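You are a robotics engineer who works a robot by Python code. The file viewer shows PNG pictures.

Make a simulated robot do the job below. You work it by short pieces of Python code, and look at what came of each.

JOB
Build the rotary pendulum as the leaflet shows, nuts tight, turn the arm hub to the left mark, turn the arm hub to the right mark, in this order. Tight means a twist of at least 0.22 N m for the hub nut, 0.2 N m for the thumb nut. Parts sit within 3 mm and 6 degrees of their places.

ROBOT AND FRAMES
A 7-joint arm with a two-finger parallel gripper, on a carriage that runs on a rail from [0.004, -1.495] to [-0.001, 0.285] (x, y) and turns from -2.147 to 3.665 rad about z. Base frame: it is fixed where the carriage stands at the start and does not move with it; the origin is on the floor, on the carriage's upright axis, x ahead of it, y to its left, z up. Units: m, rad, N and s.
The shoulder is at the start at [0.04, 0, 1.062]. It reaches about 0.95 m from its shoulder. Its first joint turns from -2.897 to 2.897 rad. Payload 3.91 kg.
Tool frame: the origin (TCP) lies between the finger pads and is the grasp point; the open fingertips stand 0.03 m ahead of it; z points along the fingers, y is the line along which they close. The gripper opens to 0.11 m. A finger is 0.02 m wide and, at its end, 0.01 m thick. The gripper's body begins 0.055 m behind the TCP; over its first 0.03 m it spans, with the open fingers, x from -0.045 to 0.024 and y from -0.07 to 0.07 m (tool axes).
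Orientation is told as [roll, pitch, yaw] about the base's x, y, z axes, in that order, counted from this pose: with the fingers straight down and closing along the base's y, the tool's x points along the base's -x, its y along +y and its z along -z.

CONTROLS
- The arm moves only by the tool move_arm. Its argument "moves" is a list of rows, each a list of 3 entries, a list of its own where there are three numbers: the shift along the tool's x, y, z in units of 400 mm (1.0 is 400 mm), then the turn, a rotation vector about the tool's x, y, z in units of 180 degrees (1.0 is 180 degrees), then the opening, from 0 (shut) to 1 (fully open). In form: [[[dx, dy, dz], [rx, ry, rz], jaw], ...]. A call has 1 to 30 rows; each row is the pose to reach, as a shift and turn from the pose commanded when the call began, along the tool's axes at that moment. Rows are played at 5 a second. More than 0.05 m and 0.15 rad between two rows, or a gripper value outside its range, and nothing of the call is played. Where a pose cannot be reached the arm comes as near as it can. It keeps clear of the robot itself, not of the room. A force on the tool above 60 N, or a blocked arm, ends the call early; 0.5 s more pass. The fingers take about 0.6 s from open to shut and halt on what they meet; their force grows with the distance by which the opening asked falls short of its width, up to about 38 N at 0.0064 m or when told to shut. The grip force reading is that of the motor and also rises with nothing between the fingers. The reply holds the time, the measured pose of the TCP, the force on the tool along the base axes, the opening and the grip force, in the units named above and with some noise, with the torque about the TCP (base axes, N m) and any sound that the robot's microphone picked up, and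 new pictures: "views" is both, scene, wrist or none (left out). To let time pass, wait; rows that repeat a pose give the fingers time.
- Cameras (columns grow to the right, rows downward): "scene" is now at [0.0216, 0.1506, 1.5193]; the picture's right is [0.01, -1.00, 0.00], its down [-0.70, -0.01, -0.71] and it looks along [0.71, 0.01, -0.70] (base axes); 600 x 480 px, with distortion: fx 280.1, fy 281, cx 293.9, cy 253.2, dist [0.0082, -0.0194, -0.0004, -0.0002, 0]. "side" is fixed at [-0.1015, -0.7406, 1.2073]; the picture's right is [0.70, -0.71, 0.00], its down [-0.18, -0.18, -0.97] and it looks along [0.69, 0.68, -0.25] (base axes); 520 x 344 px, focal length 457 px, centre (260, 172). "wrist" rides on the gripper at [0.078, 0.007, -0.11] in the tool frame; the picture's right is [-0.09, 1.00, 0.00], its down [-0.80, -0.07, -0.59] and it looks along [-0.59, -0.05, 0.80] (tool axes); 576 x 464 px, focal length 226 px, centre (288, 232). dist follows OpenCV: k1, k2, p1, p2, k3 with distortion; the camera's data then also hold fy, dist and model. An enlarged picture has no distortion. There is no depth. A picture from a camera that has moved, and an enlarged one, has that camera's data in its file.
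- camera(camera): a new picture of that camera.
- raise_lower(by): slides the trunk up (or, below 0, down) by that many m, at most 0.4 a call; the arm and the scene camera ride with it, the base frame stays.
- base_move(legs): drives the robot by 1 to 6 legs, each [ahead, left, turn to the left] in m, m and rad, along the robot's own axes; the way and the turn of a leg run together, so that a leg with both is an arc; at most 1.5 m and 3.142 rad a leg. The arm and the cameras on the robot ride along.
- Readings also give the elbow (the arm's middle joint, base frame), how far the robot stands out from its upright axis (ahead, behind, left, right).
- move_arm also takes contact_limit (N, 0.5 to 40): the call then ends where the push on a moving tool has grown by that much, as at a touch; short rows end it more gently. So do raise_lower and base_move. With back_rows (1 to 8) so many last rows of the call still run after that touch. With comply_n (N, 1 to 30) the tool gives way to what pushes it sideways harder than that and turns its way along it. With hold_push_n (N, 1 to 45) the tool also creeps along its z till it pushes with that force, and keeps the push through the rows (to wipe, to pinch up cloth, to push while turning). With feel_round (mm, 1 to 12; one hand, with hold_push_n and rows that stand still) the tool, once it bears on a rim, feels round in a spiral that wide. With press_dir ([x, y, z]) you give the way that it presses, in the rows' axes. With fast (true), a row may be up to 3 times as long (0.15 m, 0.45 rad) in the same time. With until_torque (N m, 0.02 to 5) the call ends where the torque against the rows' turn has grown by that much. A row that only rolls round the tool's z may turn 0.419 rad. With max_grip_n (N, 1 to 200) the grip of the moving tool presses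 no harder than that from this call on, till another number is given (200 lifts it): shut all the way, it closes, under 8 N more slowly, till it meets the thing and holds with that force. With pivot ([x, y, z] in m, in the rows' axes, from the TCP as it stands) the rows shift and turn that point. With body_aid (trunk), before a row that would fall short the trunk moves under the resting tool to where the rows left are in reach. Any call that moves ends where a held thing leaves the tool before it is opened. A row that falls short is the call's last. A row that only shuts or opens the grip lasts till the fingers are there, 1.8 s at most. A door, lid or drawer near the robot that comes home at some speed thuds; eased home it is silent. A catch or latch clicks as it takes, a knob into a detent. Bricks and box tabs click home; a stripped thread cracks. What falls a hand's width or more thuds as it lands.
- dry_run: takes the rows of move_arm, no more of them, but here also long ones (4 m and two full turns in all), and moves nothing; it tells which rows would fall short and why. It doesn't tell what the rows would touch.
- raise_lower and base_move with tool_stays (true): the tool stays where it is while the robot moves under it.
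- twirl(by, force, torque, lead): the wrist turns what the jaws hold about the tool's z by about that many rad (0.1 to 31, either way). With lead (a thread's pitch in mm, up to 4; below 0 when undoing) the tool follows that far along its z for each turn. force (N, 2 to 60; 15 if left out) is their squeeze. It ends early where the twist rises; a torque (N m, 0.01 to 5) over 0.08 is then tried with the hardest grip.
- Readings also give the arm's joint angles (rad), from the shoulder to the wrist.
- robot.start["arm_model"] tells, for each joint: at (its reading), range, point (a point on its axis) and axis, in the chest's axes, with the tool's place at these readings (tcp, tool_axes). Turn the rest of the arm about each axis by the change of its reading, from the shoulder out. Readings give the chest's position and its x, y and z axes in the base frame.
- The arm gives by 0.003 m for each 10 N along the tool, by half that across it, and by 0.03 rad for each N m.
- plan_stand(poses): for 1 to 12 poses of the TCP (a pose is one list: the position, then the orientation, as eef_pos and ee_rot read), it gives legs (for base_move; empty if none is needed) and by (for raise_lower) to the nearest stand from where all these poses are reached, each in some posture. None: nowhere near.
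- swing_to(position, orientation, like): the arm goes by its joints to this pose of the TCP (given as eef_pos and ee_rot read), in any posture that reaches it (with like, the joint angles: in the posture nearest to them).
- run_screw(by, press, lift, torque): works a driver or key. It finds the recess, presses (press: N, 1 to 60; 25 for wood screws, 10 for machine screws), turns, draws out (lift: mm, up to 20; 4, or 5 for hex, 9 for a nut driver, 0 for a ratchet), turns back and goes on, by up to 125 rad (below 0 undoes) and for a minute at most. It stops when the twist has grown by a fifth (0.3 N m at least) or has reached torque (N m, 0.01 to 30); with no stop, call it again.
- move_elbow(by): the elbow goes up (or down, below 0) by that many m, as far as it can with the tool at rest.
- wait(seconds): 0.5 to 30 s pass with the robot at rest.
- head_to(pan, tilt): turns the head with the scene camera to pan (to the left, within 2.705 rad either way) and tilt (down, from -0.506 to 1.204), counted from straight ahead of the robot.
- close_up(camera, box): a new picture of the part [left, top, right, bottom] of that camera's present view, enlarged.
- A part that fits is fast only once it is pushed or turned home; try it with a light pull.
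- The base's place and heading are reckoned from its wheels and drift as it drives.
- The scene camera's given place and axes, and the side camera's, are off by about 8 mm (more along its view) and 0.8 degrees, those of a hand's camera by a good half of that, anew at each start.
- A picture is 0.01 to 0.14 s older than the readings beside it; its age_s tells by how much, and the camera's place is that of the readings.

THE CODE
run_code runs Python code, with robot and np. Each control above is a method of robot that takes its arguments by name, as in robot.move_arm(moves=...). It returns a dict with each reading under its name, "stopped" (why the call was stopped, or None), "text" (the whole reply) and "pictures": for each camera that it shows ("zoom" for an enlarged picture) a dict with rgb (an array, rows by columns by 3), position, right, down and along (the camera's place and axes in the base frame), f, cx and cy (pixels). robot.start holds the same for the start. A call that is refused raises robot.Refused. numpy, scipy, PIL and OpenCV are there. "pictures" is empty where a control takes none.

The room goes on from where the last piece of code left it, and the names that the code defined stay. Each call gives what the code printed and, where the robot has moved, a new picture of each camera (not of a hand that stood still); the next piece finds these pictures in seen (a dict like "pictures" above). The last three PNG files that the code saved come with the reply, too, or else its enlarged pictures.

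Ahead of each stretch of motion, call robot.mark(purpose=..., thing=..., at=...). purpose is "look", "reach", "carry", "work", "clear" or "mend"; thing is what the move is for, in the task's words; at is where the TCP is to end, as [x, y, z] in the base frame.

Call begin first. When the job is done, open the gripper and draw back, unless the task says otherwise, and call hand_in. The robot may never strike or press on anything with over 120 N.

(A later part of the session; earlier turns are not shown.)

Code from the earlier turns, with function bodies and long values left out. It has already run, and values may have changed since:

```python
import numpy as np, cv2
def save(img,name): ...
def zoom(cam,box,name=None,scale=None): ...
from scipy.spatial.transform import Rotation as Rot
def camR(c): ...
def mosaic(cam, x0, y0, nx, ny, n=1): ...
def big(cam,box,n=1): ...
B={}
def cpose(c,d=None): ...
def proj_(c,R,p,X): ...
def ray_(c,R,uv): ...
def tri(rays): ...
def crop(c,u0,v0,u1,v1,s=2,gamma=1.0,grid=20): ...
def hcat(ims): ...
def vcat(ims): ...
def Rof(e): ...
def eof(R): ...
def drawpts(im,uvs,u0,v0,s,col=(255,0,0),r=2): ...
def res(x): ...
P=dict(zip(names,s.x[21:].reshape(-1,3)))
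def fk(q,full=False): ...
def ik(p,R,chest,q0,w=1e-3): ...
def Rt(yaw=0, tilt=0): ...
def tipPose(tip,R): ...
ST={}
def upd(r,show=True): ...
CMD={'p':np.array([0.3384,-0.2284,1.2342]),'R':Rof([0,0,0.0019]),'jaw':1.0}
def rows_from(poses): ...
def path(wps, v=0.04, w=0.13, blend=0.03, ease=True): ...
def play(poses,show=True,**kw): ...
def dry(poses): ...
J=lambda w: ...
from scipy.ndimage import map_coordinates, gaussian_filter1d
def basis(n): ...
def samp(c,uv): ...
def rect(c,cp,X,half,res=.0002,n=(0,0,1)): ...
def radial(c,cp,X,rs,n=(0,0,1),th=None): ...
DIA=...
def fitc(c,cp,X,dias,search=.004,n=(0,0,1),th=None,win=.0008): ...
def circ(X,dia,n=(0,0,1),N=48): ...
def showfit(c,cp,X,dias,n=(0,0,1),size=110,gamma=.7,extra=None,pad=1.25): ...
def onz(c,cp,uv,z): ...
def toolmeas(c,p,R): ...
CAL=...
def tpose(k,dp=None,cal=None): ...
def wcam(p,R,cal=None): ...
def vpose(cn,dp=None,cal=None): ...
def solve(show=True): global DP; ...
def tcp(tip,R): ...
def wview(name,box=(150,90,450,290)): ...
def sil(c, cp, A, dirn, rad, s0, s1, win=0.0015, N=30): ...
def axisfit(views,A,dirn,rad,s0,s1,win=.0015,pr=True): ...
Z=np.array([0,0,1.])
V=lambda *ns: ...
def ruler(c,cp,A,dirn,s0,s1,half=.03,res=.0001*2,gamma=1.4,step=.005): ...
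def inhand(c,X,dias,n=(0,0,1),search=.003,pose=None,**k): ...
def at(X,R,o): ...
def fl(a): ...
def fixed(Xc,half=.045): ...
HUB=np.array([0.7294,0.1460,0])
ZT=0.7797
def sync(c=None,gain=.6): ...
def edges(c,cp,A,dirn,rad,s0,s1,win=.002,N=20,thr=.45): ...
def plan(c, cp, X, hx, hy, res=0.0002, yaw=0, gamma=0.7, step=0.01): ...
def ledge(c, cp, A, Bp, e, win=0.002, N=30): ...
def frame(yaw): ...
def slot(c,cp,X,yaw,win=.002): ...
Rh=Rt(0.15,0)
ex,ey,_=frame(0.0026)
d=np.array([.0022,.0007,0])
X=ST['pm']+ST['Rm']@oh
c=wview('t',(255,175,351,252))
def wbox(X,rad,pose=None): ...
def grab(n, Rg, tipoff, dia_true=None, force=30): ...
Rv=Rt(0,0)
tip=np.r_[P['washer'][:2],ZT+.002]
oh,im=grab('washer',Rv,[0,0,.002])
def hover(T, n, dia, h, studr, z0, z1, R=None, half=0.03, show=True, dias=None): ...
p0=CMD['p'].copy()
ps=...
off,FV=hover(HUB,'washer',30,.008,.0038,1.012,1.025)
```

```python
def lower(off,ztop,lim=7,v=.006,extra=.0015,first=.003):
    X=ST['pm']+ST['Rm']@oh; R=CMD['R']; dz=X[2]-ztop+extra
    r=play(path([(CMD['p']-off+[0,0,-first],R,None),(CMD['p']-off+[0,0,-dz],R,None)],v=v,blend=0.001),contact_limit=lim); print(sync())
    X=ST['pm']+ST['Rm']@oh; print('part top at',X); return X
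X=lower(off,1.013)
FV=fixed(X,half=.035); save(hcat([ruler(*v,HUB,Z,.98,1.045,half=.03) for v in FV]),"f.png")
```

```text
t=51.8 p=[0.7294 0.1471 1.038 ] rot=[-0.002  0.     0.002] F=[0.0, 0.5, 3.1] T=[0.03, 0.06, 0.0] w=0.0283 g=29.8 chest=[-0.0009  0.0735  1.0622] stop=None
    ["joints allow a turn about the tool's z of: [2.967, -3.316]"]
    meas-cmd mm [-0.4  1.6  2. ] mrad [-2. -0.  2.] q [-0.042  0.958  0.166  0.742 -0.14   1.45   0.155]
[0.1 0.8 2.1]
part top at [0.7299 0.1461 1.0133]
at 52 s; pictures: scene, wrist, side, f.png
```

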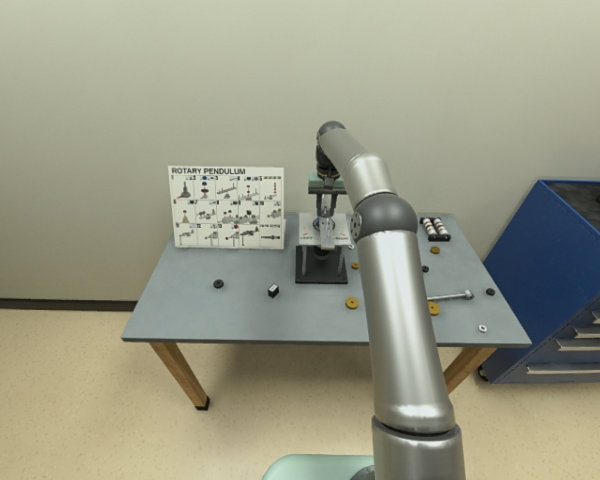

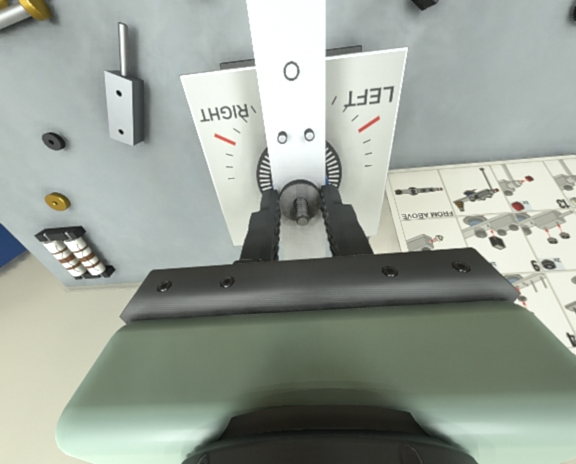

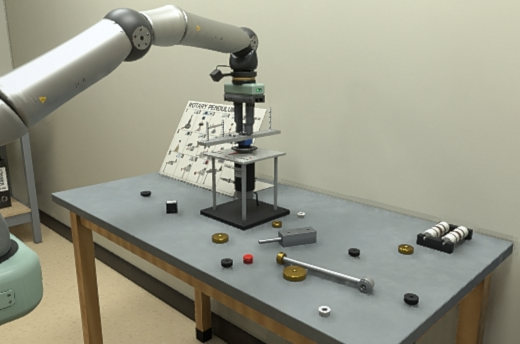

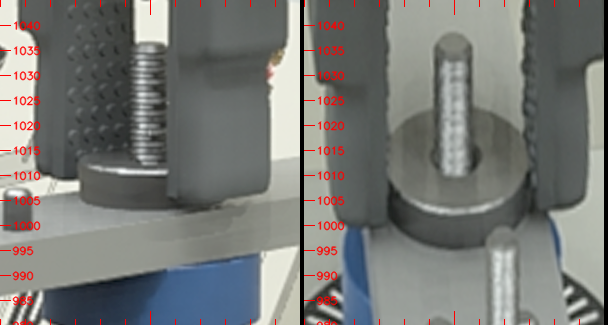

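```python
CMD['p']=CMD['p']+[0,0,-.0009]
robot.mark(purpose="clear",thing="washer",at=fl(CMD['p']+[0,0,.05]))
play([(CMD['p'],Rv,J(.046))],show=False)
tip=np.r_[P['hnut'][:2],ZT+.003]
robot.mark(purpose="reach",thing="hub nut",at=fl(tcp(tip,Rv)))
p0=CMD['p'].copy()
ps=path([(p0+[0,0,.052],Rv,None),(p0+[-.02,.09,.052],Rv,None),(tcp([.66,.36,1.0],Rv),Rv,None),(tcp(tip+[0,-.01,.10],Rv),Rv,J(.05)),(tcp(tip+[0,0,.028],Rv),Rv,None)],blend=.016)
dry(ps); play(ps,show=False)
oh,im=grab('hnut',Rv,[0,0,.003],force=30)
FV=fixed(np.r_[P['hnut'][:2],.79],half=.03)
save(hcat([im,ruler(*FV[0],np.r_[P['hnut'][:2],0],Z,.77,.81,half=.03)]),"f.png")
```

```text
every row is in reach
[-1.2  0.3 -0.9]
seen off [0.7 0.6 0. ] [10.02 32.28] 0.6
[-0.6  0.2 -0.3]
t=57.8 p=[0.6278 0.4971 0.8134] rot=[-0.004  0.004  0.002] F=[-0.2, -0.2, 0.5] T=[-0.02, -0.02, 0.01] w=0.0329 g=27.3 chest=[-0.0007  0.0735  1.0621] stop=None
    ['mean force: [-0.01, 0.22, 0.09]', "joints allow a turn about the tool's z of: [2.443, -3.84]"]
    meas-cmd mm [0.1 1.  0.6] mrad [-4.  4.  2.] q [-0.578  1.318  0.136  0.648 -0.143  1.187  0.668]
[-0.2  0.1 -0. ]
in hand [ 0.21 -0.   19.55] dia [ 9.75 32.37] q 0.42 at [0.6273 0.4961 0.7932]
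at 58 s; pictures: scene, wrist, side, f.png
```

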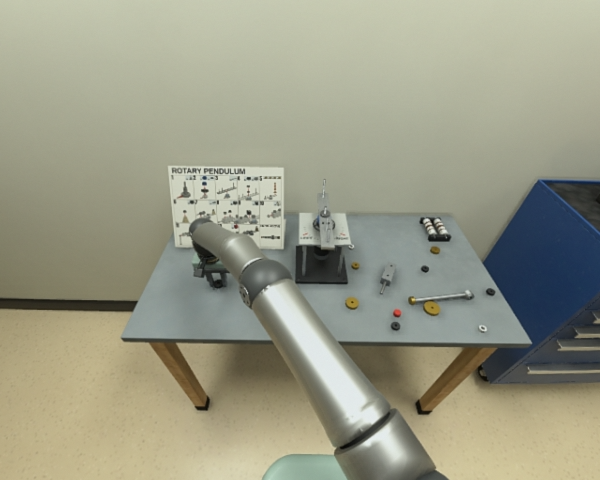

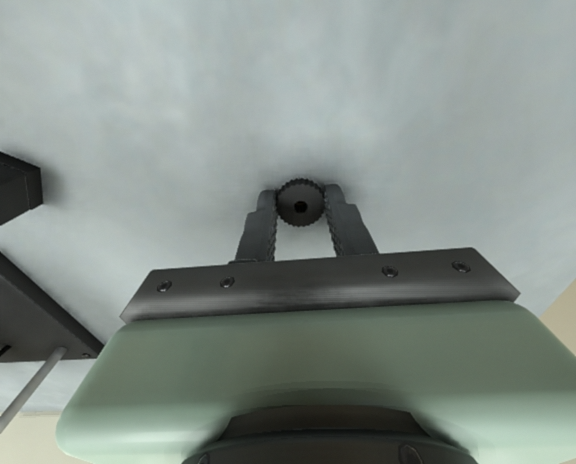

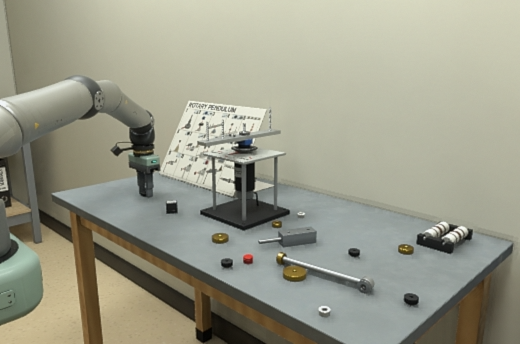

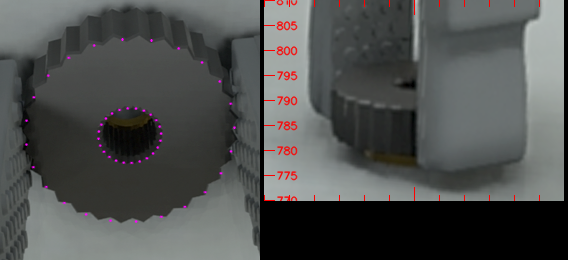

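```python
def syncR(g=.7):
    d=Rot.from_matrix(ST['Rm']@CMD['R'].T).as_rotvec(); CMD['R']=Rot.from_rotvec(g*d).as_matrix()@CMD['R']; return (d*1e3).round(1)
print(syncR())
robot.mark(purpose="carry",thing="hub nut",at=fl(at(HUB+[0,0,1.047],Rv,oh)))
p0=CMD['p'].copy()
ps=path([(p0+[0,0,.06],Rv,None),(at([.67,.34,1.04],Rv,oh),Rv,None),(at(HUB+[-.008,.04,1.076],Rv,oh),Rv,None),(at(HUB+[0,0,1.072],Rv,oh),Rv,None),(at(HUB+[0,0,1.054],Rv,oh),Rv,None)],blend=.016,v=.038)
dry(ps); play(ps); print(sync())
off,FV=hover(HUB,'hnut',33.6,.011,.0038,1.016,1.026,dias=(9,32.4))
```

```text
[-4.   4.4  1.3]
every row is in reach
t=61.4 p=[0.7309 0.1456 1.0734] rot=[ 0.005 -0.006  0.002] F=[0.0, 0.8, -0.8] T=[0.01, -0.01, 0.02] w=0.0323 g=25.6 chest=[-0.0006  0.0736  1.0617] stop=None
    ["joints allow a turn about the tool's z of: [2.967, -3.316]"]
    meas-cmd mm [ 1.3 -0.4 -0.2] mrad [ 5. -6.  2.] q [-0.047  0.962  0.162  0.632 -0.127  1.548  0.143]
[ 1.9 -0.9  0.5]
by readings [   1.72   -0.64 1054.38]
   right= [ 0.73 -0.68  0.  ] left edge 0.16 (0.010) right edge -2.50 (0.001)
   right= [ 0.73 -0.68  0.  ] left edge 0.11 (0.018) right edge -0.42 (0.021)
   scene [  -1.36   -1.45 1054.38] [ 8.2 32.5] 0.57
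   right= [-0.11 -0.99  0.  ] left edge 1.20 (0.006) right edge -0.49 (0.003)
   offset mm [ 1.19 -1.38]
at 61 s; pictures: scene, wrist, side, f.png
```

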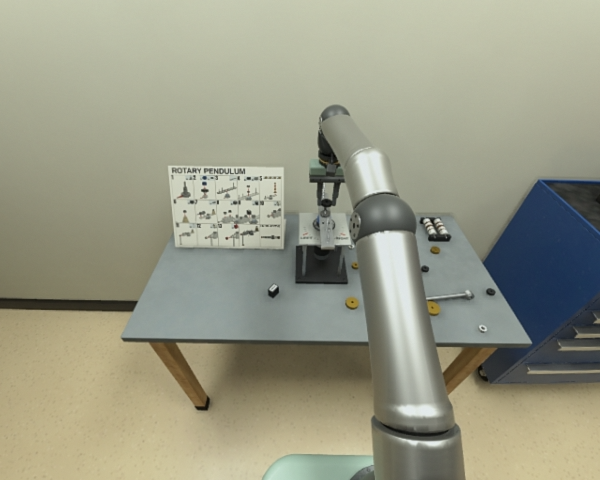

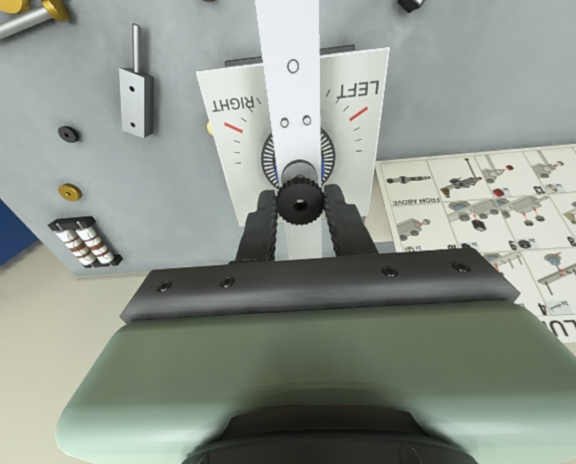

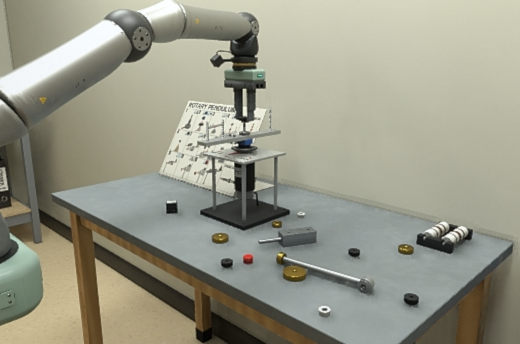

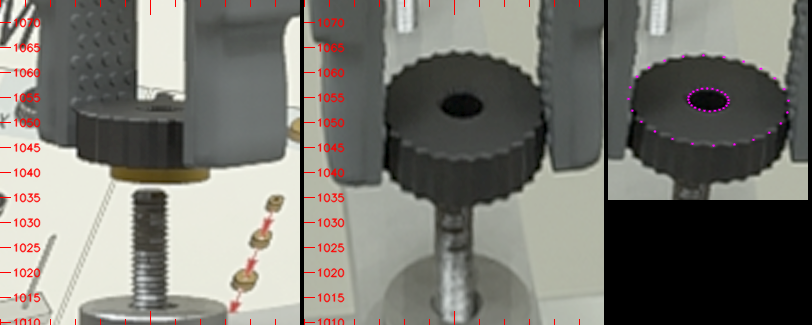

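```python
print(syncR(.5))
off=np.array([.0015,-.00165,0]); p0=CMD['p'].copy()
ps=[(p0-off*.7+[0,0,-.0005],Rv,0),(p0-off+[0,0,-.0015],Rv,0)]+[(p0-off+[0,0,-.0015-.002*i],Rv,0) for i in range(1,7)]
play(ps,contact_limit=3); print(sync())
off,FV=hover(HUB,'hnut',33.6,.011,.0038,1.016,1.026,dias=(9,32.4))
```

```text
[ 4.9 -5.8  1.3]
t=63.3 p=[0.728 0.146 1.067] rot=[ 0.003 -0.008  0.002] F=[0.5, 0.6, -0.9] T=[-0.01, 0.0, -0.03] w=0.0323 g=25.4 chest=[-0.0006  0.0735  1.0617] stop=stopped in row 7: the force on the tool changed by as much as was asked; the commanded pose now lies on the row's line, as far along as the tool got
    ["joints allow a turn about the tool's z of: [2.967, -3.316]", "stopped in row 7: the force on the tool changed by as much as was asked; the commanded pose now lies on the row's line, as far along as the tool got"]
[ 0.4  0.4 -1.1]
by readings [  -1.23    0.31 1046.77]
   right= [ 0.73 -0.68  0.  ] left edge 0.66 (0.009) right edge -2.49 (0.001)
   right= [ 0.73 -0.68  0.  ] left edge 0.55 (0.024) right edge -0.56 (0.022)
   scene [  -4.92    0.55 1046.77] [ 8.  32.6] 0.66
   right= [-0.11 -0.99  0.  ] left edge 0.23 (0.004) right edge -0.30 (0.004)
   offset mm [-0.83  0.05]
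at 63 s; pictures: scene, wrist, side, f.png
```

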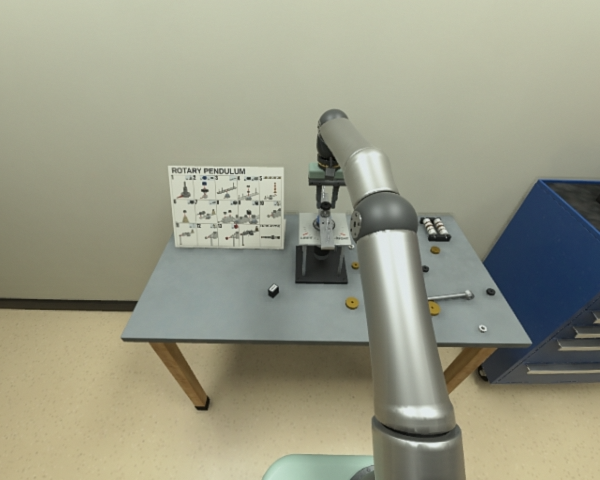

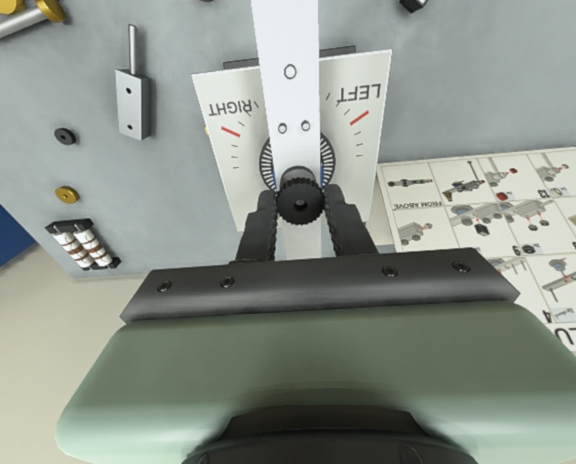

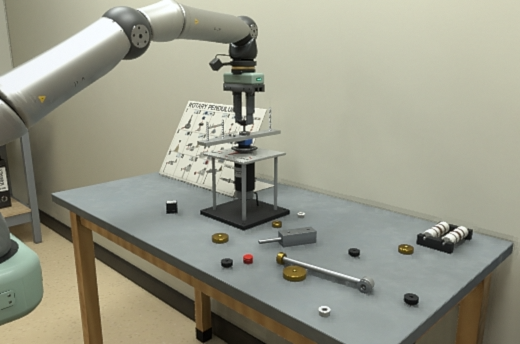

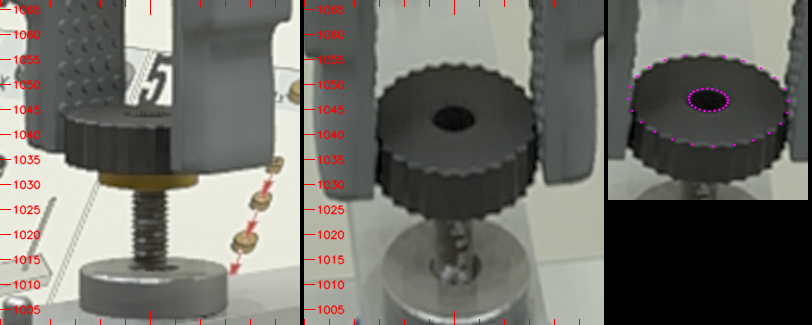

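```python
def collar(T,z,half=.02):
    FV=fixed(np.r_[T[:2],z],half=.03); return FV
def zedge(c,cp,T,z,lat,win=.004):
    # height of a level edge, seen beside the axis
    v=T-cp[1]; v[2]=0; v/=np.linalg.norm(v); e=np.cross(v,Z)
    return z+ledge(c,cp,np.r_[T[:2],z]+e*lat[0],np.r_[T[:2],z]+e*lat[1],Z,win)
print('collar edge',zedge(*FV[0],HUB,1.029,(-.008,-.005),.0012),zedge(*FV[0],HUB,1.029,(.005,.008),.0012))
robot.mark(purpose="work",thing="hub nut",at=fl(at(HUB+[0,0,1.027],Rv,oh)))
Rc=CMD['R'].copy(); p0=CMD['p'].copy()
ps=[(p0,Rc@Rot.from_rotvec([0,0,a]).as_matrix(),0) for a in np.r_[0,0,.1,np.linspace(.35,2.7,8)]]
r=play(ps,hold_push_n=4,until_torque=.3)
print(sync(gain=1))
FV=fixed(HUB+[0,0,1.03],half=.03)
print('collar edge',zedge(*FV[0],HUB,1.028,(-.008,-.005),.002),zedge(*FV[0],HUB,1.028,(.005,.008),.002))
save(hcat([ruler(*v,HUB,Z,1.0,1.06,half=.03) for v in FV]),"f.png")
```

```text
collar edge 1.029157113831639 1.0291054957142471
t=66.0 p=[0.7304 0.1467 1.0529] rot=[ 0.     0.004 -2.699] F=[4.1, 1.9, 2.0] T=[0.02, -0.04, 0.0] w=0.0323 g=24.9 chest=[-0.0004  0.0736  1.0618] stop=None
    ["joints allow a turn about the tool's z of: [0.349, -6.109]"]
    meas-cmd mm [  2.2   0.4 -13.4] mrad [ 1.7 -3.6  1. ] q [-0.202  0.955 -0.286  0.717  0.236  1.485  2.716]
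[  2.1   0.2 -13.5]
collar edge 1.028963365226984 1.0292617839597167
at 66 s; pictures: scene, wrist, side, f.png
```

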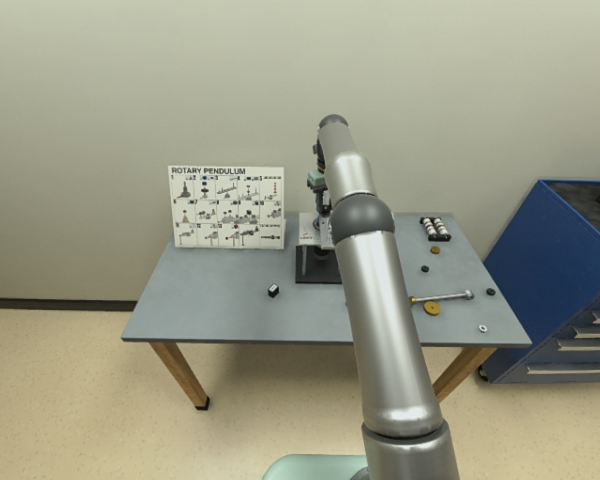

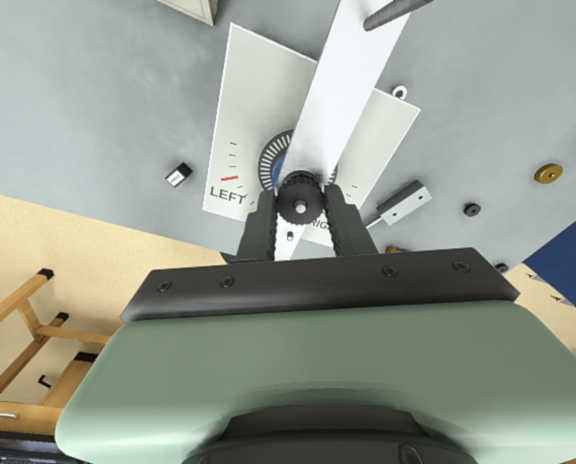

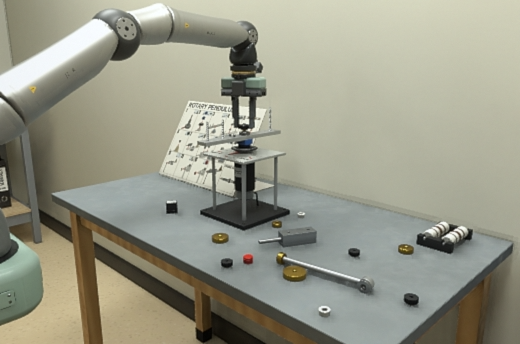

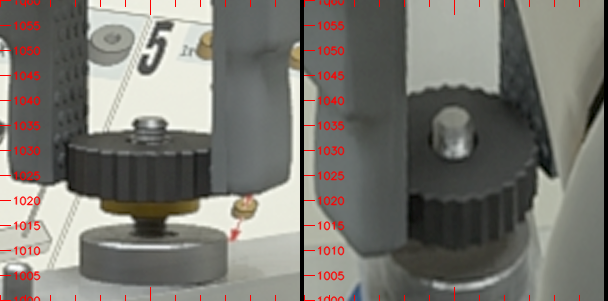

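```python
def nutz(T,zguess,lat=(.005,.008),win=.002):
    FV=fixed(np.r_[T[:2],zguess+.005],half=.03)
    z=[zedge(*FV[0],T,zguess,(-lat[1],-lat[0]),win),zedge(*FV[0],T,zguess,lat,win)]; print('edge z',np.array(z)); return FV
print('before'); print(zedge(*FV[0],HUB,1.017,(-.008,-.005),.0012),zedge(*FV[0],HUB,1.017,(.005,.008),.0012))
p0=CMD['p']+[.0006,.0003,0]
r=play([(p0,CMD['R'],0)]*3,hold_push_n=4); print(sync(gain=1))
FV=nutz(HUB,1.0165,win=.0012); im0=ruler(*FV[0],HUB,Z,1.0,1.045,half=.03)
r=upd(robot.twirl(by=6.28,force=15,torque=0.28,lead=1.25)); print(r.keys())
FV=nutz(HUB,1.0155,win=.0015)
save(hcat([im0,ruler(*FV[0],HUB,Z,1.0,1.045,half=.03)]),"f.png")
```

```text
before
1.0172902416291831 1.0172002210494875
t=66.7 p=[0.7304 0.1468 1.0529] rot=[ 0.001  0.004 -2.701] F=[4.6, -0.8, 3.3] T=[-0.01, 0.0, 0.06] w=0.0323 g=24.9 chest=[-0.0005  0.0735  1.0618] stop=None
    ['mean force: [4.43, -0.24, 3.39]', "joints allow a turn about the tool's z of: [0.349, -6.109]"]
    meas-cmd mm [-0.5  0.1  0. ] mrad [ 0.8 -4.  -1. ] q [-0.204  0.955 -0.288  0.717  0.236  1.485  2.717]
[-0.6 -0.2  0. ]
edge z [1.0172 1.0171]
t=92.0 p=[0.7301 0.1472 1.0513] rot=[ 0.001  0.004 -2.701] F=[0.8, 0.3, 0.1] T=[-0.03, -0.03, -0.01] w=0.0506 g=0.0 chest=[-0.0006  0.0735  1.0617] stop=None
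    ['mean force: [0.0, -0.1, -0.22]', 'fingers rolled: 6.283', 'strokes: 3']
dict_keys(['stopped', 'text', 'time', 'eef_pos', 'ee_rot', 'wrist_force', 'mean force', 'wrist_torque', 'width', 'grasp_force', 'joint angles', 'elbow', 'trunk travel left (down, up)', 'robot x, y, heading', 'stands out', 'chest position', 'chest axes', 'head pan, tilt', 'fingers rolled', 'strokes', 'pictures'])
edge z [1.0163 1.0161]
at 92 s; pictures: scene, wrist, side, f.png
```

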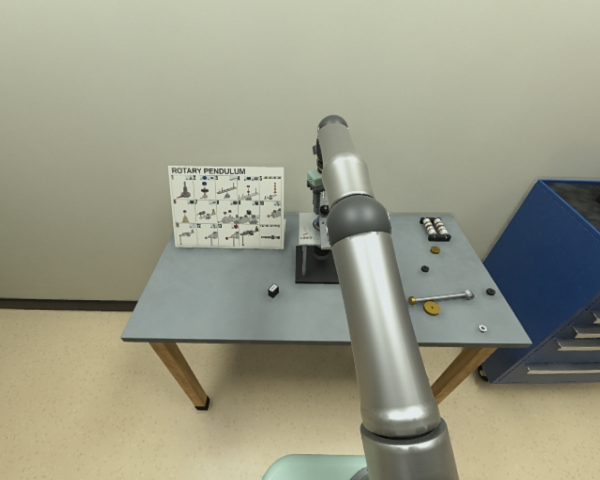

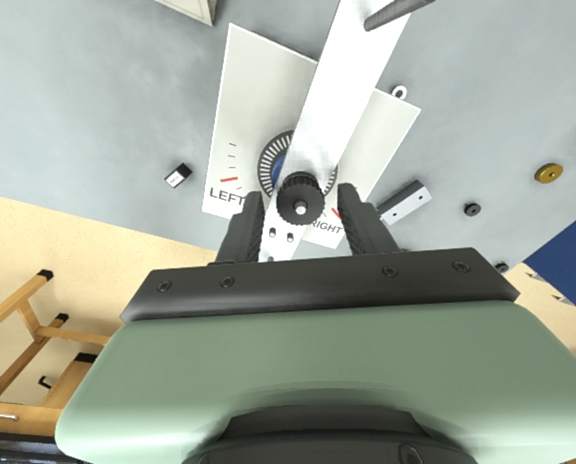

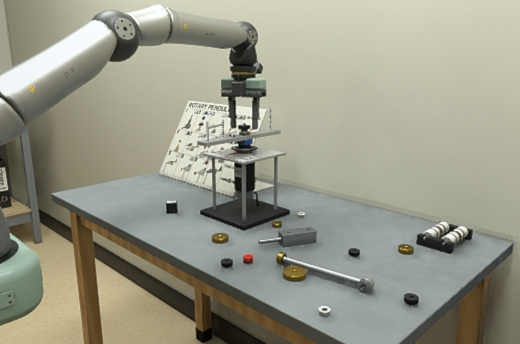

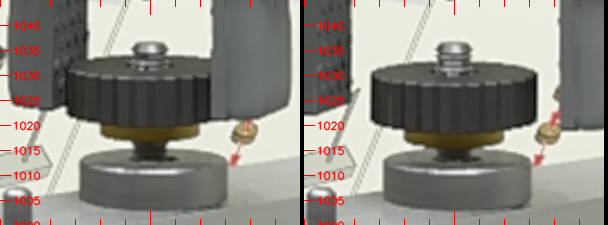

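```python
CMD['p']=ST['p'].copy(); CMD['jaw']=J(.0506); print(sync(gain=.5))
def stroke_rows(angle,dz,jaw,step=.41,ease=True):
    n=int(np.ceil(abs(angle)/step))+ (1 if ease else 0); sp=np.ones(n)
    if ease and n>2: sp[0]=sp[-1]=.5
    u=np.cumsum(sp)/sp.sum()
    return [[[0,0,float(dz*a/.4)],[0,0,float(angle*a/np.pi)],float(jaw)] for a in u]
def roll(angle,dz,jaw,show=True,step=.41,**kw):
    R_,p_=CMD['R'].copy(),CMD['p'].copy()
    r=upd(robot.move_arm(moves=stroke_rows(angle,dz,jaw,step),**kw),False)
    a=angle
    if r['stopped']:
        rv=Rot.from_matrix(R_.T@ST['R']).as_rotvec()[2]
        a=rv%(2*np.pi) if angle>0 else -((-rv)%(2*np.pi))
        if abs(a)>abs(angle)+.2: a=rv
    CMD.update(R=R_@Rot.from_rotvec([0,0,a]).as_matrix(),p=p_+R_[:,2]*dz*a/angle,jaw=jaw)
    if show: print(f"t={r['time']} turned {a:.2f} p={ST['p']} rot={r['ee_rot']} F={r['wrist_force']} T={r['wrist_torque']} w={r['width']} q7={ST['q'][6]} stop={r['stopped']}")
    return r,a
def grip(j,show=False,**kw):
    r=upd(robot.move_arm(moves=[[[0,0,0],[0,0,0],float(j)]],**kw),show); CMD['jaw']=j; return r
c=wview('t',(252,165,348,243)); cp=wcam(ST['pm'],ST['Rm'])
X,d,q=fitc(c,cp,HUB+[0,0,1.0312],(9,32.4),search=.002); print('nut',(X-HUB)*1e3,d,q, 'tool axis at',(ST['pm']+ST['Rm'][:,2]*.022-HUB)*1e3)
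save(showfit(c,cp,X,d,size=250),"f.png")
print(robot.dry_run(moves=stroke_rows(-5.1,0,J(.046)))['text'])
```

```text
[ 0.  -0.9  0.2]
nut [   1.665     0.9683 1031.2   ] [ 9.4631 32.2818] 0.3954545454545455 tool axis at [   0.8281    0.7932 1029.3886]
every row is in reach
at 92 s; pictures: scene, wrist, side, f.png
```

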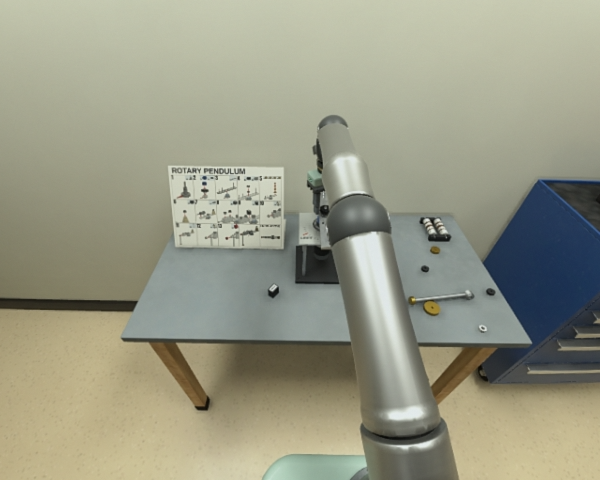

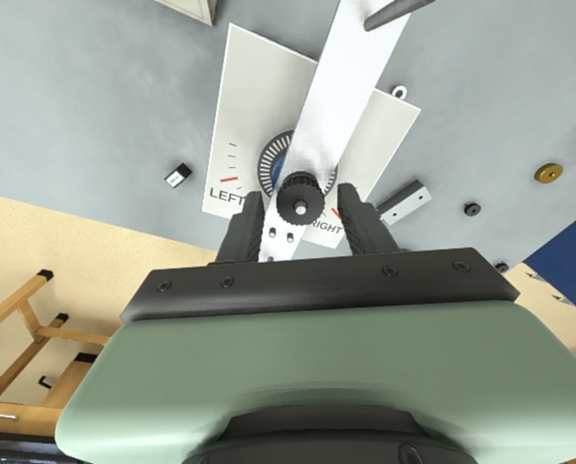

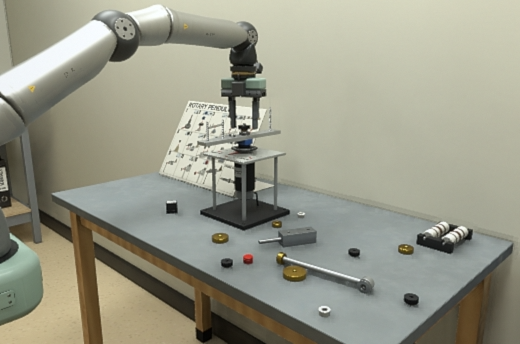

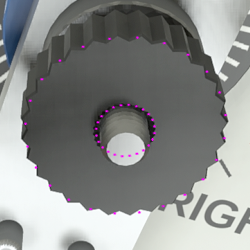

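```python
def back(angle,jaw,shift=np.zeros(3)):
    rows=stroke_rows(-angle,0,jaw); d=CMD['R'].T@shift/.4
    for i,r_ in enumerate(rows): r_[0]=fl(d*(i+1)/len(rows))
    r=upd(robot.move_arm(moves=rows),False)
    if r['stopped']: raise Exception(r['stopped'])
    CMD.update(R=CMD['R']@Rot.from_rotvec([0,0,-angle]).as_matrix(),p=CMD['p']+shift,jaw=jaw); return r
tot=0
for i in range(3):
    if i: grip(J(.044))
    back(5.0,J(.044),np.array([.0005,0,0]) if i==0 else np.zeros(3))
    r=grip(0,max_grip_n=22); print('  gripped',r['wrist_force'],r['width'],ST['p'],r['ee_rot'])
    r,a=roll(5.0,.00125*5/6.283,0,until_torque=.1); tot+=a
    if r['stopped'] or np.linalg.norm(r['wrist_force'])>10: break
FV=nutz(HUB,1.0135,win=.0015); save(ruler(*FV[0],HUB,Z,1.0,1.045,half=.03),"f.png")
```

```text
gripped [-2.9, -1.7, 0.1] 0.0331 [0.7303 0.1468 1.0536] [-0.002, 0.004, 2.305]
t=99.4 turned 5.00 p=[0.7303 0.1476 1.053 ] rot=[-0.001, 0.006, -2.7] F=[1.7, -0.2, 3.6] T=[-0.02, 0.0, 0.03] w=0.0331 q7=2.693 stop=None
  gripped [-0.2, 0.7, -0.3] 0.0327 [0.7299 0.1454 1.051 ] [-0.001, 0.002, 2.303]
t=107.2 turned 5.00 p=[0.7302 0.1474 1.0494] rot=[0.001, 0.001, -2.702] F=[-0.7, -0.4, 1.0] T=[-0.02, 0.0, 0.02] w=0.0327 q7=2.69 stop=None
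  gripped [-0.6, -2.0, -1.0] 0.0326 [0.7311 0.1471 1.0499] [0.001, 0.002, 2.302]
t=115.2 turned 5.00 p=[0.7297 0.147  1.0489] rot=[0.0, 0.0, -2.7] F=[-3.8, -1.9, 0.0] T=[-0.01, -0.02, 0.05] w=0.0326 q7=2.693 stop=None
edge z [1.0124 1.0128]
at 115 s; pictures: scene, wrist, side, f.png
```

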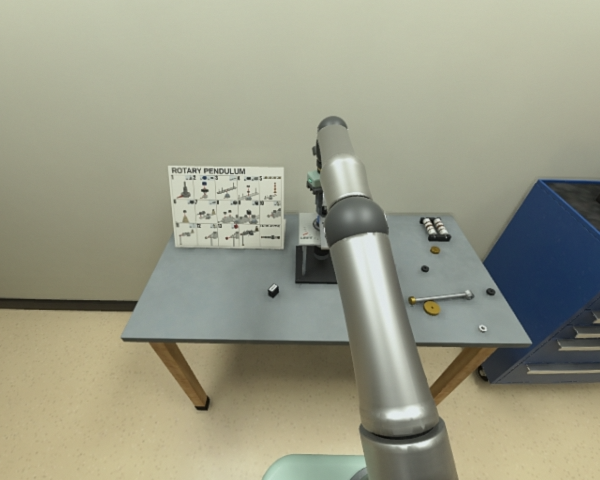

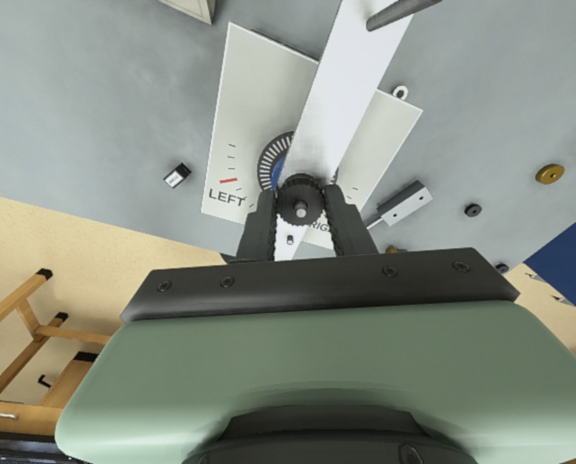

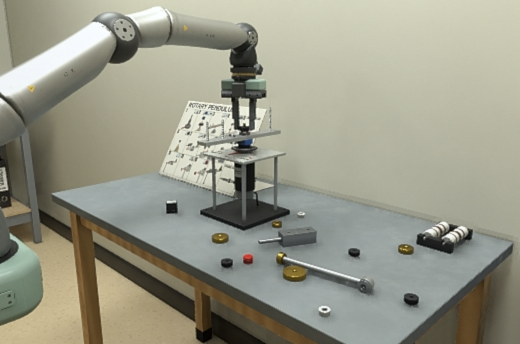

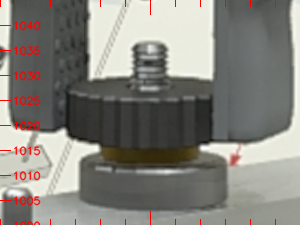

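```python
def hubangle(show=True):
    # from the two front studs or the rear one, seen by the side camera and the bar's edges in the scene camera
    FV=fixed(HUB+[0,0,1.03],half=.15); return FV
grip(J(.044)); back(5.0,J(.044),np.array([-.0003,-.0002,-.0005]))
r=grip(0,max_grip_n=18); print('  gripped',r['wrist_force'],r['wrist_torque'],r['width'])
r,a=roll(1.6,.0015*1.6/6.283,0,step=.3,until_torque=.1)
if not r['stopped']: r,a=roll(3.3,.0015*3.3/6.283,0,step=.12,until_torque=.1)
print(r['text'].split('\n')[-3:])
FV=fixed(HUB+[0,0,1.03],half=.15)
print(edges(*FV[0],HUB+[.1,0,0],Z,.0027,1.015,1.06,win=.002)[1:])
save(ruler(*FV[0],HUB,Z,.96,1.08,half=.12,res=.0003,step=.01),"f.png")
```

```text
gripped [-0.2, 0.6, 0.1] [-0.01, 0.02, 0.03] 0.0327
t=122.0 turned 1.60 p=[0.7285 0.1477 1.0494] rot=[-0.004, -0.006, 0.698] F=[-3.3, -0.7, 2.0] T=[-0.02, 0.02, 0.03] w=0.0326 q7=-0.548 stop=None
t=126.1 turned 1.34 p=[0.7287 0.1482 1.0492] rot=[0.0, -0.001, -0.64] F=[-1.1, 0.3, -0.3] T=[0.03, -0.03, -0.11] w=0.0326 q7=0.723 stop=stopped in row 13: the torque grew by the amount asked; the commanded pose is now the measured one
['chest axes: [[1.0, 0.0019, 0.0001], [-0.0019, 1.0, 0.0], [-0.0001, 0.0, 1.0]]', 'head pan, tilt: [0.007, 0.78]', 'stopped in row 13: the torque grew by the amount asked; the commanded pose is now the measured one']
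   right= [ 0.69 -0.72  0.  ] left edge 1.76 (0.015) right edge 0.59 (0.023)
(np.float64(0.0017554243773221971), np.float64(0.0005913976944983009))
at 126 s; pictures: scene, wrist, side, f.png
```

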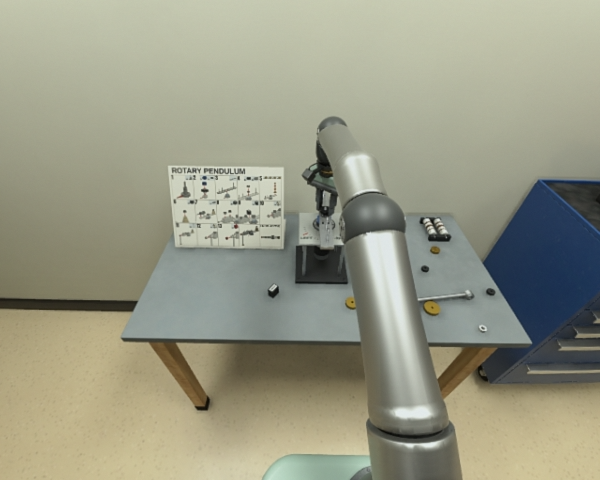

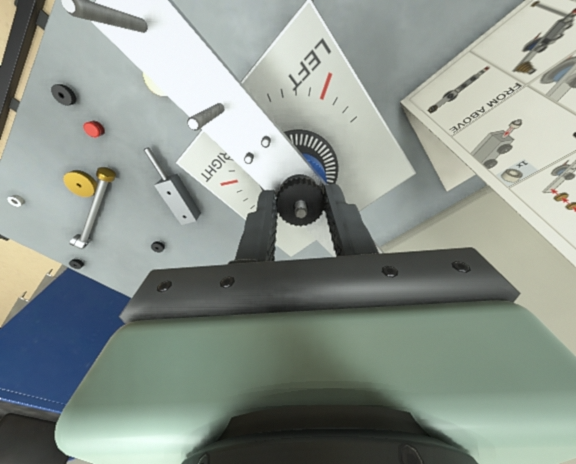

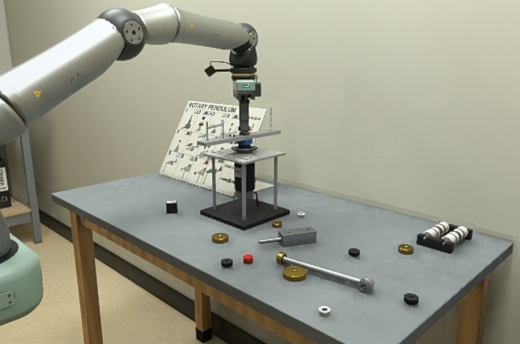

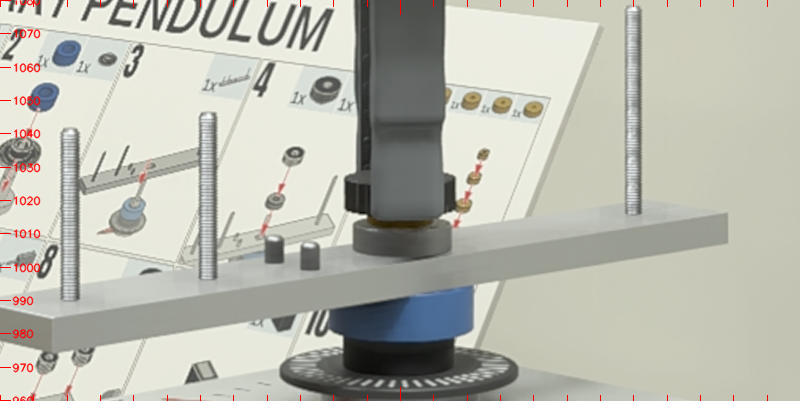

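```python
def armyaw(z0=1.02,z1=1.045,a=-.125):
    # the arm's angle from a stud, by the side camera
    T=HUB+[a,0,0]
    c0=robot.camera(camera='side')["pictures"]['side']; cp=cpose(c0,CAL['side']); u,v=proj_(c0,*cp,T+[0,0,(z0+z1)/2])[0]
    c=big('side',[u-43,v-28,u+43,v+28]); 
    ts=np.radians(np.arange(-12,12,.05)); sc=[]
    pts=HUB+a*np.stack([np.cos(ts),np.sin(ts),0*ts],1)
    e=np.array([.76,-.65,0]); zs=np.linspace(z0,z1,40)
    def G(o):
        Q=pts[:,None,:]+zs[None,:,None]*Z+e*o; return samp(c,proj_(c,*cp,Q.reshape(-1,3)).reshape(len(ts),40,2))
    g=lambda o: np.median(np.linalg.norm(G(o+.0003)-G(o-.0003),axis=2),1)
    sc=np.sqrt(g(-.0027)*g(.0027)); return float(np.degrees(ts[gaussian_filter1d(sc,2).argmax()]))
print('arm',armyaw(a=.1))
CMD['p']=ST['p'].copy(); CMD['R']=ST['R'].copy()
r=grip(0,max_grip_n=200); print(r['wrist_torque'],r['grasp_force'])
for i in range(8):
    r,a=roll(.05,0,0,step=.05); y=armyaw(a=.1); print('    arm',round(y,2))
    if abs(r['wrist_torque'][2])>.3 or y<-5: break
save(np.zeros((8,8,3),np.uint8),"f.png")
```

```text
arm -0.5499999999998373
[0.01, 0.07, -0.08] 36.4
t=127.3 turned 0.05 p=[0.7287 0.1482 1.0492] rot=[0.001, -0.002, -0.675] F=[-1.2, -1.8, -0.2] T=[0.02, -0.01, 0.13] w=0.0324 q7=0.756 stop=None
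    arm -0.6
t=128.0 turned 0.05 p=[0.7287 0.1482 1.0491] rot=[0.003, -0.002, -0.726] F=[-0.5, -1.7, -0.1] T=[-0.01, 0.0, 0.14] w=0.0324 q7=0.806 stop=None
    arm -0.8
t=128.6 turned 0.05 p=[0.7287 0.1482 1.0491] rot=[0.002, -0.001, -0.779] F=[-4.0, -1.0, 1.8] T=[0.0, 0.03, 0.11] w=0.0324 q7=0.855 stop=None
    arm -0.95
t=129.2 turned 0.05 p=[0.7296 0.1468 1.0482] rot=[0.0, -0.002, -0.82] F=[-3.4, -0.9, 1.2] T=[-0.03, -0.04, 0.15] w=0.0324 q7=0.895 stop=None
    arm -1.15
t=129.8 turned 0.05 p=[0.7296 0.1468 1.0482] rot=[0.002, 0.0, -0.875] F=[-3.9, -0.5, 1.6] T=[-0.02, 0.0, 0.15] w=0.0324 q7=0.948 stop=None
    arm -1.3
t=130.5 turned 0.05 p=[0.7296 0.1468 1.0482] rot=[0.001, 0.0, -0.925] F=[0.0, -0.3, 1.9] T=[0.02, 0.01, 0.12] w=0.0324 q7=0.995 stop=None
    arm -1.5
t=131.1 turned 0.05 p=[0.7297 0.1468 1.0482] rot=[0.001, 0.0, -0.978] F=[-2.1, -0.7, 1.9] T=[-0.02, 0.01, 0.11] w=0.0324 q7=1.045 stop=None
    arm -1.7
t=131.7 turned 0.05 p=[0.7297 0.1468 1.0482] rot=[0.001, -0.001, -1.018] F=[-4.2, -0.7, 0.6] T=[-0.01, -0.05, 0.16] w=0.0324 q7=1.084 stop=None
    arm -1.9
at 132 s; pictures: scene, wrist, side, f.png
```

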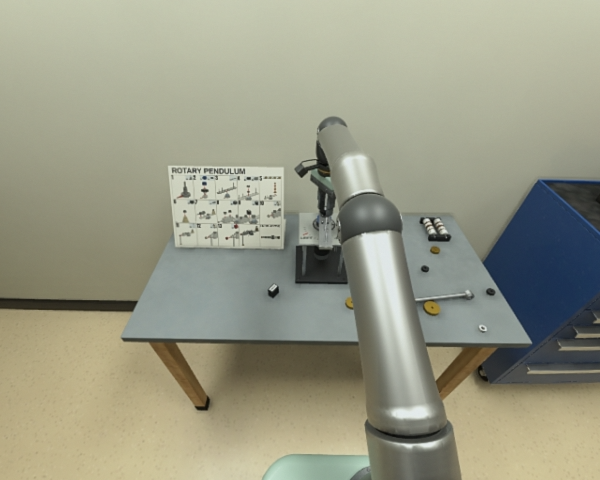

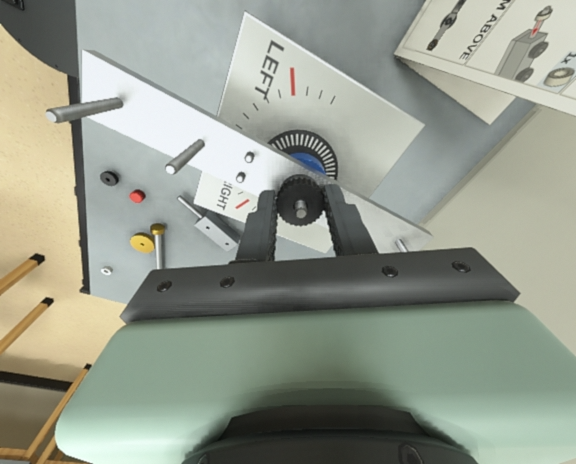

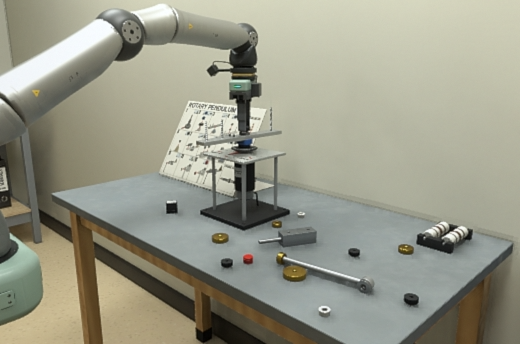

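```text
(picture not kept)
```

```python
def knurl(T,z,rad):
    c=wview('t',(252,165,348,243)); pm,Rm_=toolmeas(c,ST['p'],ST['R']); cp=wcam(pm,Rm_)
    X,d,q=fitc(c,cp,np.r_[T[:2],z],(rad*2000,),search=.002)
    th=np.linspace(0,2*np.pi,720,endpoint=False); yaw=eof(Rm_)[2]
    Q=X+(rad)*np.stack([np.cos(th+yaw),np.sin(th+yaw),0*th],1); I=samp(c,proj_(c,*cp,Q)).mean(1)
    F=np.fft.rfft(I-gaussian_filter1d(I,25,mode='wrap')); k=16+np.abs(F[16:45]).argmax()
    print('knurl count',k,'phase in the hand (deg)',round(np.degrees(np.angle(F[k]))/k,2),'of',round(360/k,1)); return showfit(c,cp,X,d,size=300,gamma=.5)
ims=[knurl(HUB,1.027,.0163)]
r,a=roll(.8,0.0001,0,step=.1,until_torque=.17); print('arm',armyaw(a=.1)); ims.append(knurl(HUB,1.027,.0163))
save(hcat(ims),"f.png")
```

```text
knurl count 28 phase in the hand (deg) -4.35 of 12.9
t=134.1 turned 0.80 p=[0.7299 0.1469 1.0481] rot=[0.001, 0.001, -1.822] F=[4.5, -0.4, 0.0] T=[-0.02, 0.01, 0.26] w=0.0324 q7=1.848 stop=None
arm -2.5499999999998657
knurl count 27 phase in the hand (deg) -4.43 of 13.3
at 134 s; pictures: scene, wrist, side, f.png
```

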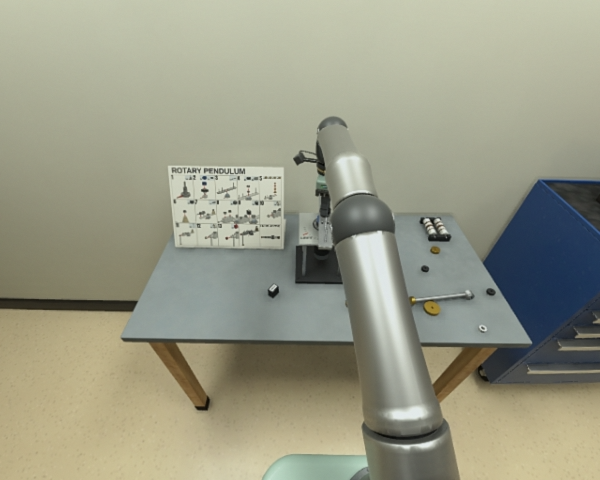

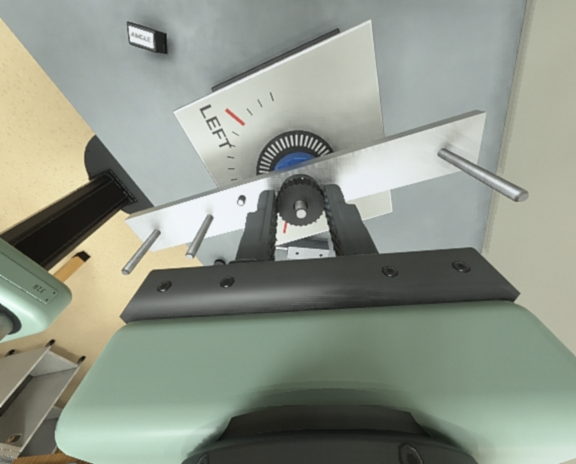

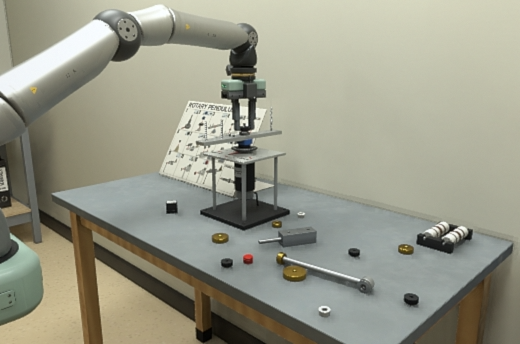

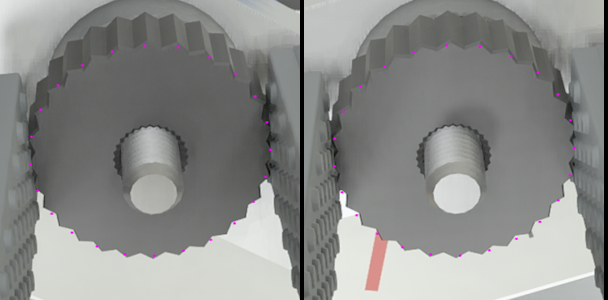

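```python
rows=stroke_rows(.55,0.0001,0,step=.1); rows+=[rows[-1]]
r=upd(robot.move_arm(moves=rows,until_torque=.2)); CMD['R']=CMD['R']@Rot.from_rotvec([0,0,.55]).as_matrix()
if r['stopped']: CMD['R']=ST['R'].copy()
print('arm',armyaw(a=.1)); save(knurl(HUB,1.027,.0163),"f.png")
```

```text
t=135.8 p=[0.7301 0.1468 1.048 ] rot=[ 0.003  0.001 -2.376] F=[0.7, -1.9, -0.1] T=[-0.02, 0.01, 0.23] w=0.0324 g=36.9 chest=[-0.      0.0731  1.0609] stop=None
    ["joints allow a turn about the tool's z of: [0.698, -5.76]"]
arm -2.699999999999868
knurl count 27 phase in the hand (deg) -4.37 of 13.3
at 136 s; pictures: scene, wrist, side, f.png
```

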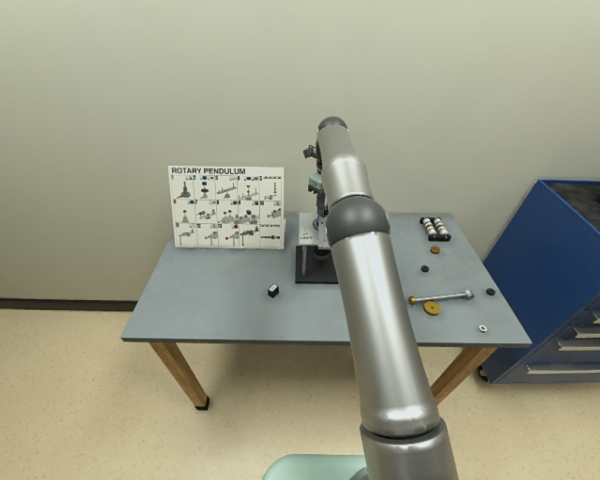

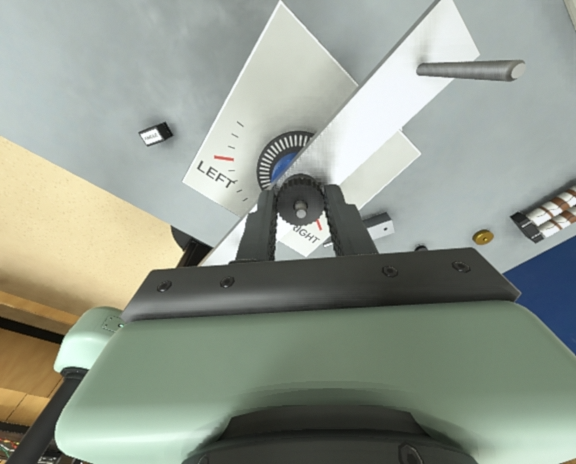

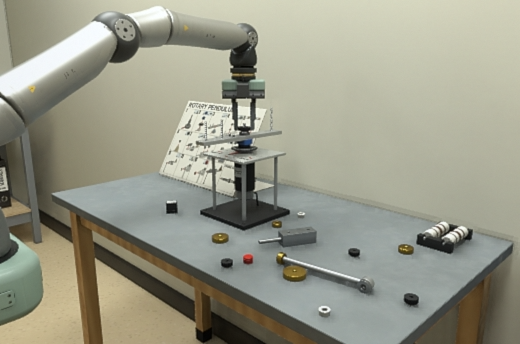

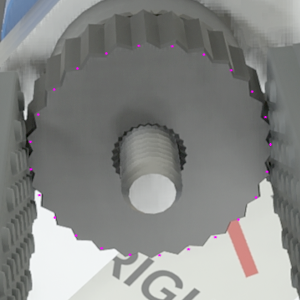

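```python
def pointer(show=False):
    c0=robot.camera(camera='side')["pictures"]['side']; cp=cpose(c0,CAL['side']); u,v=proj_(c0,*cp,HUB+[-.02,0,.96])[0]
    c=big('side',[u-43,v-28,u+43,v+28],n=2); return c,cp
c,cp=pointer()
ims=[]
for cc in (B['side'],c):
    u,v=proj_(cc,*cp,P['ptr'])[0]; u0,v0=int(u)-50,int(v)-35; im=crop(cc,u0,v0,u0+150,v0+70,s=4,grid=0); 
    drawpts(im,proj_(cc,*cp,np.array([HUB+[-.059*np.cos(a),-.059*np.sin(a),P['ptr'][2]] for a in np.radians([0,-3,-6])])),u0,v0,4,col=(0,0,255)); ims.append(im)
save(hcat(ims),"f.png")
```

```text
at 136 s; pictures: f.png
```

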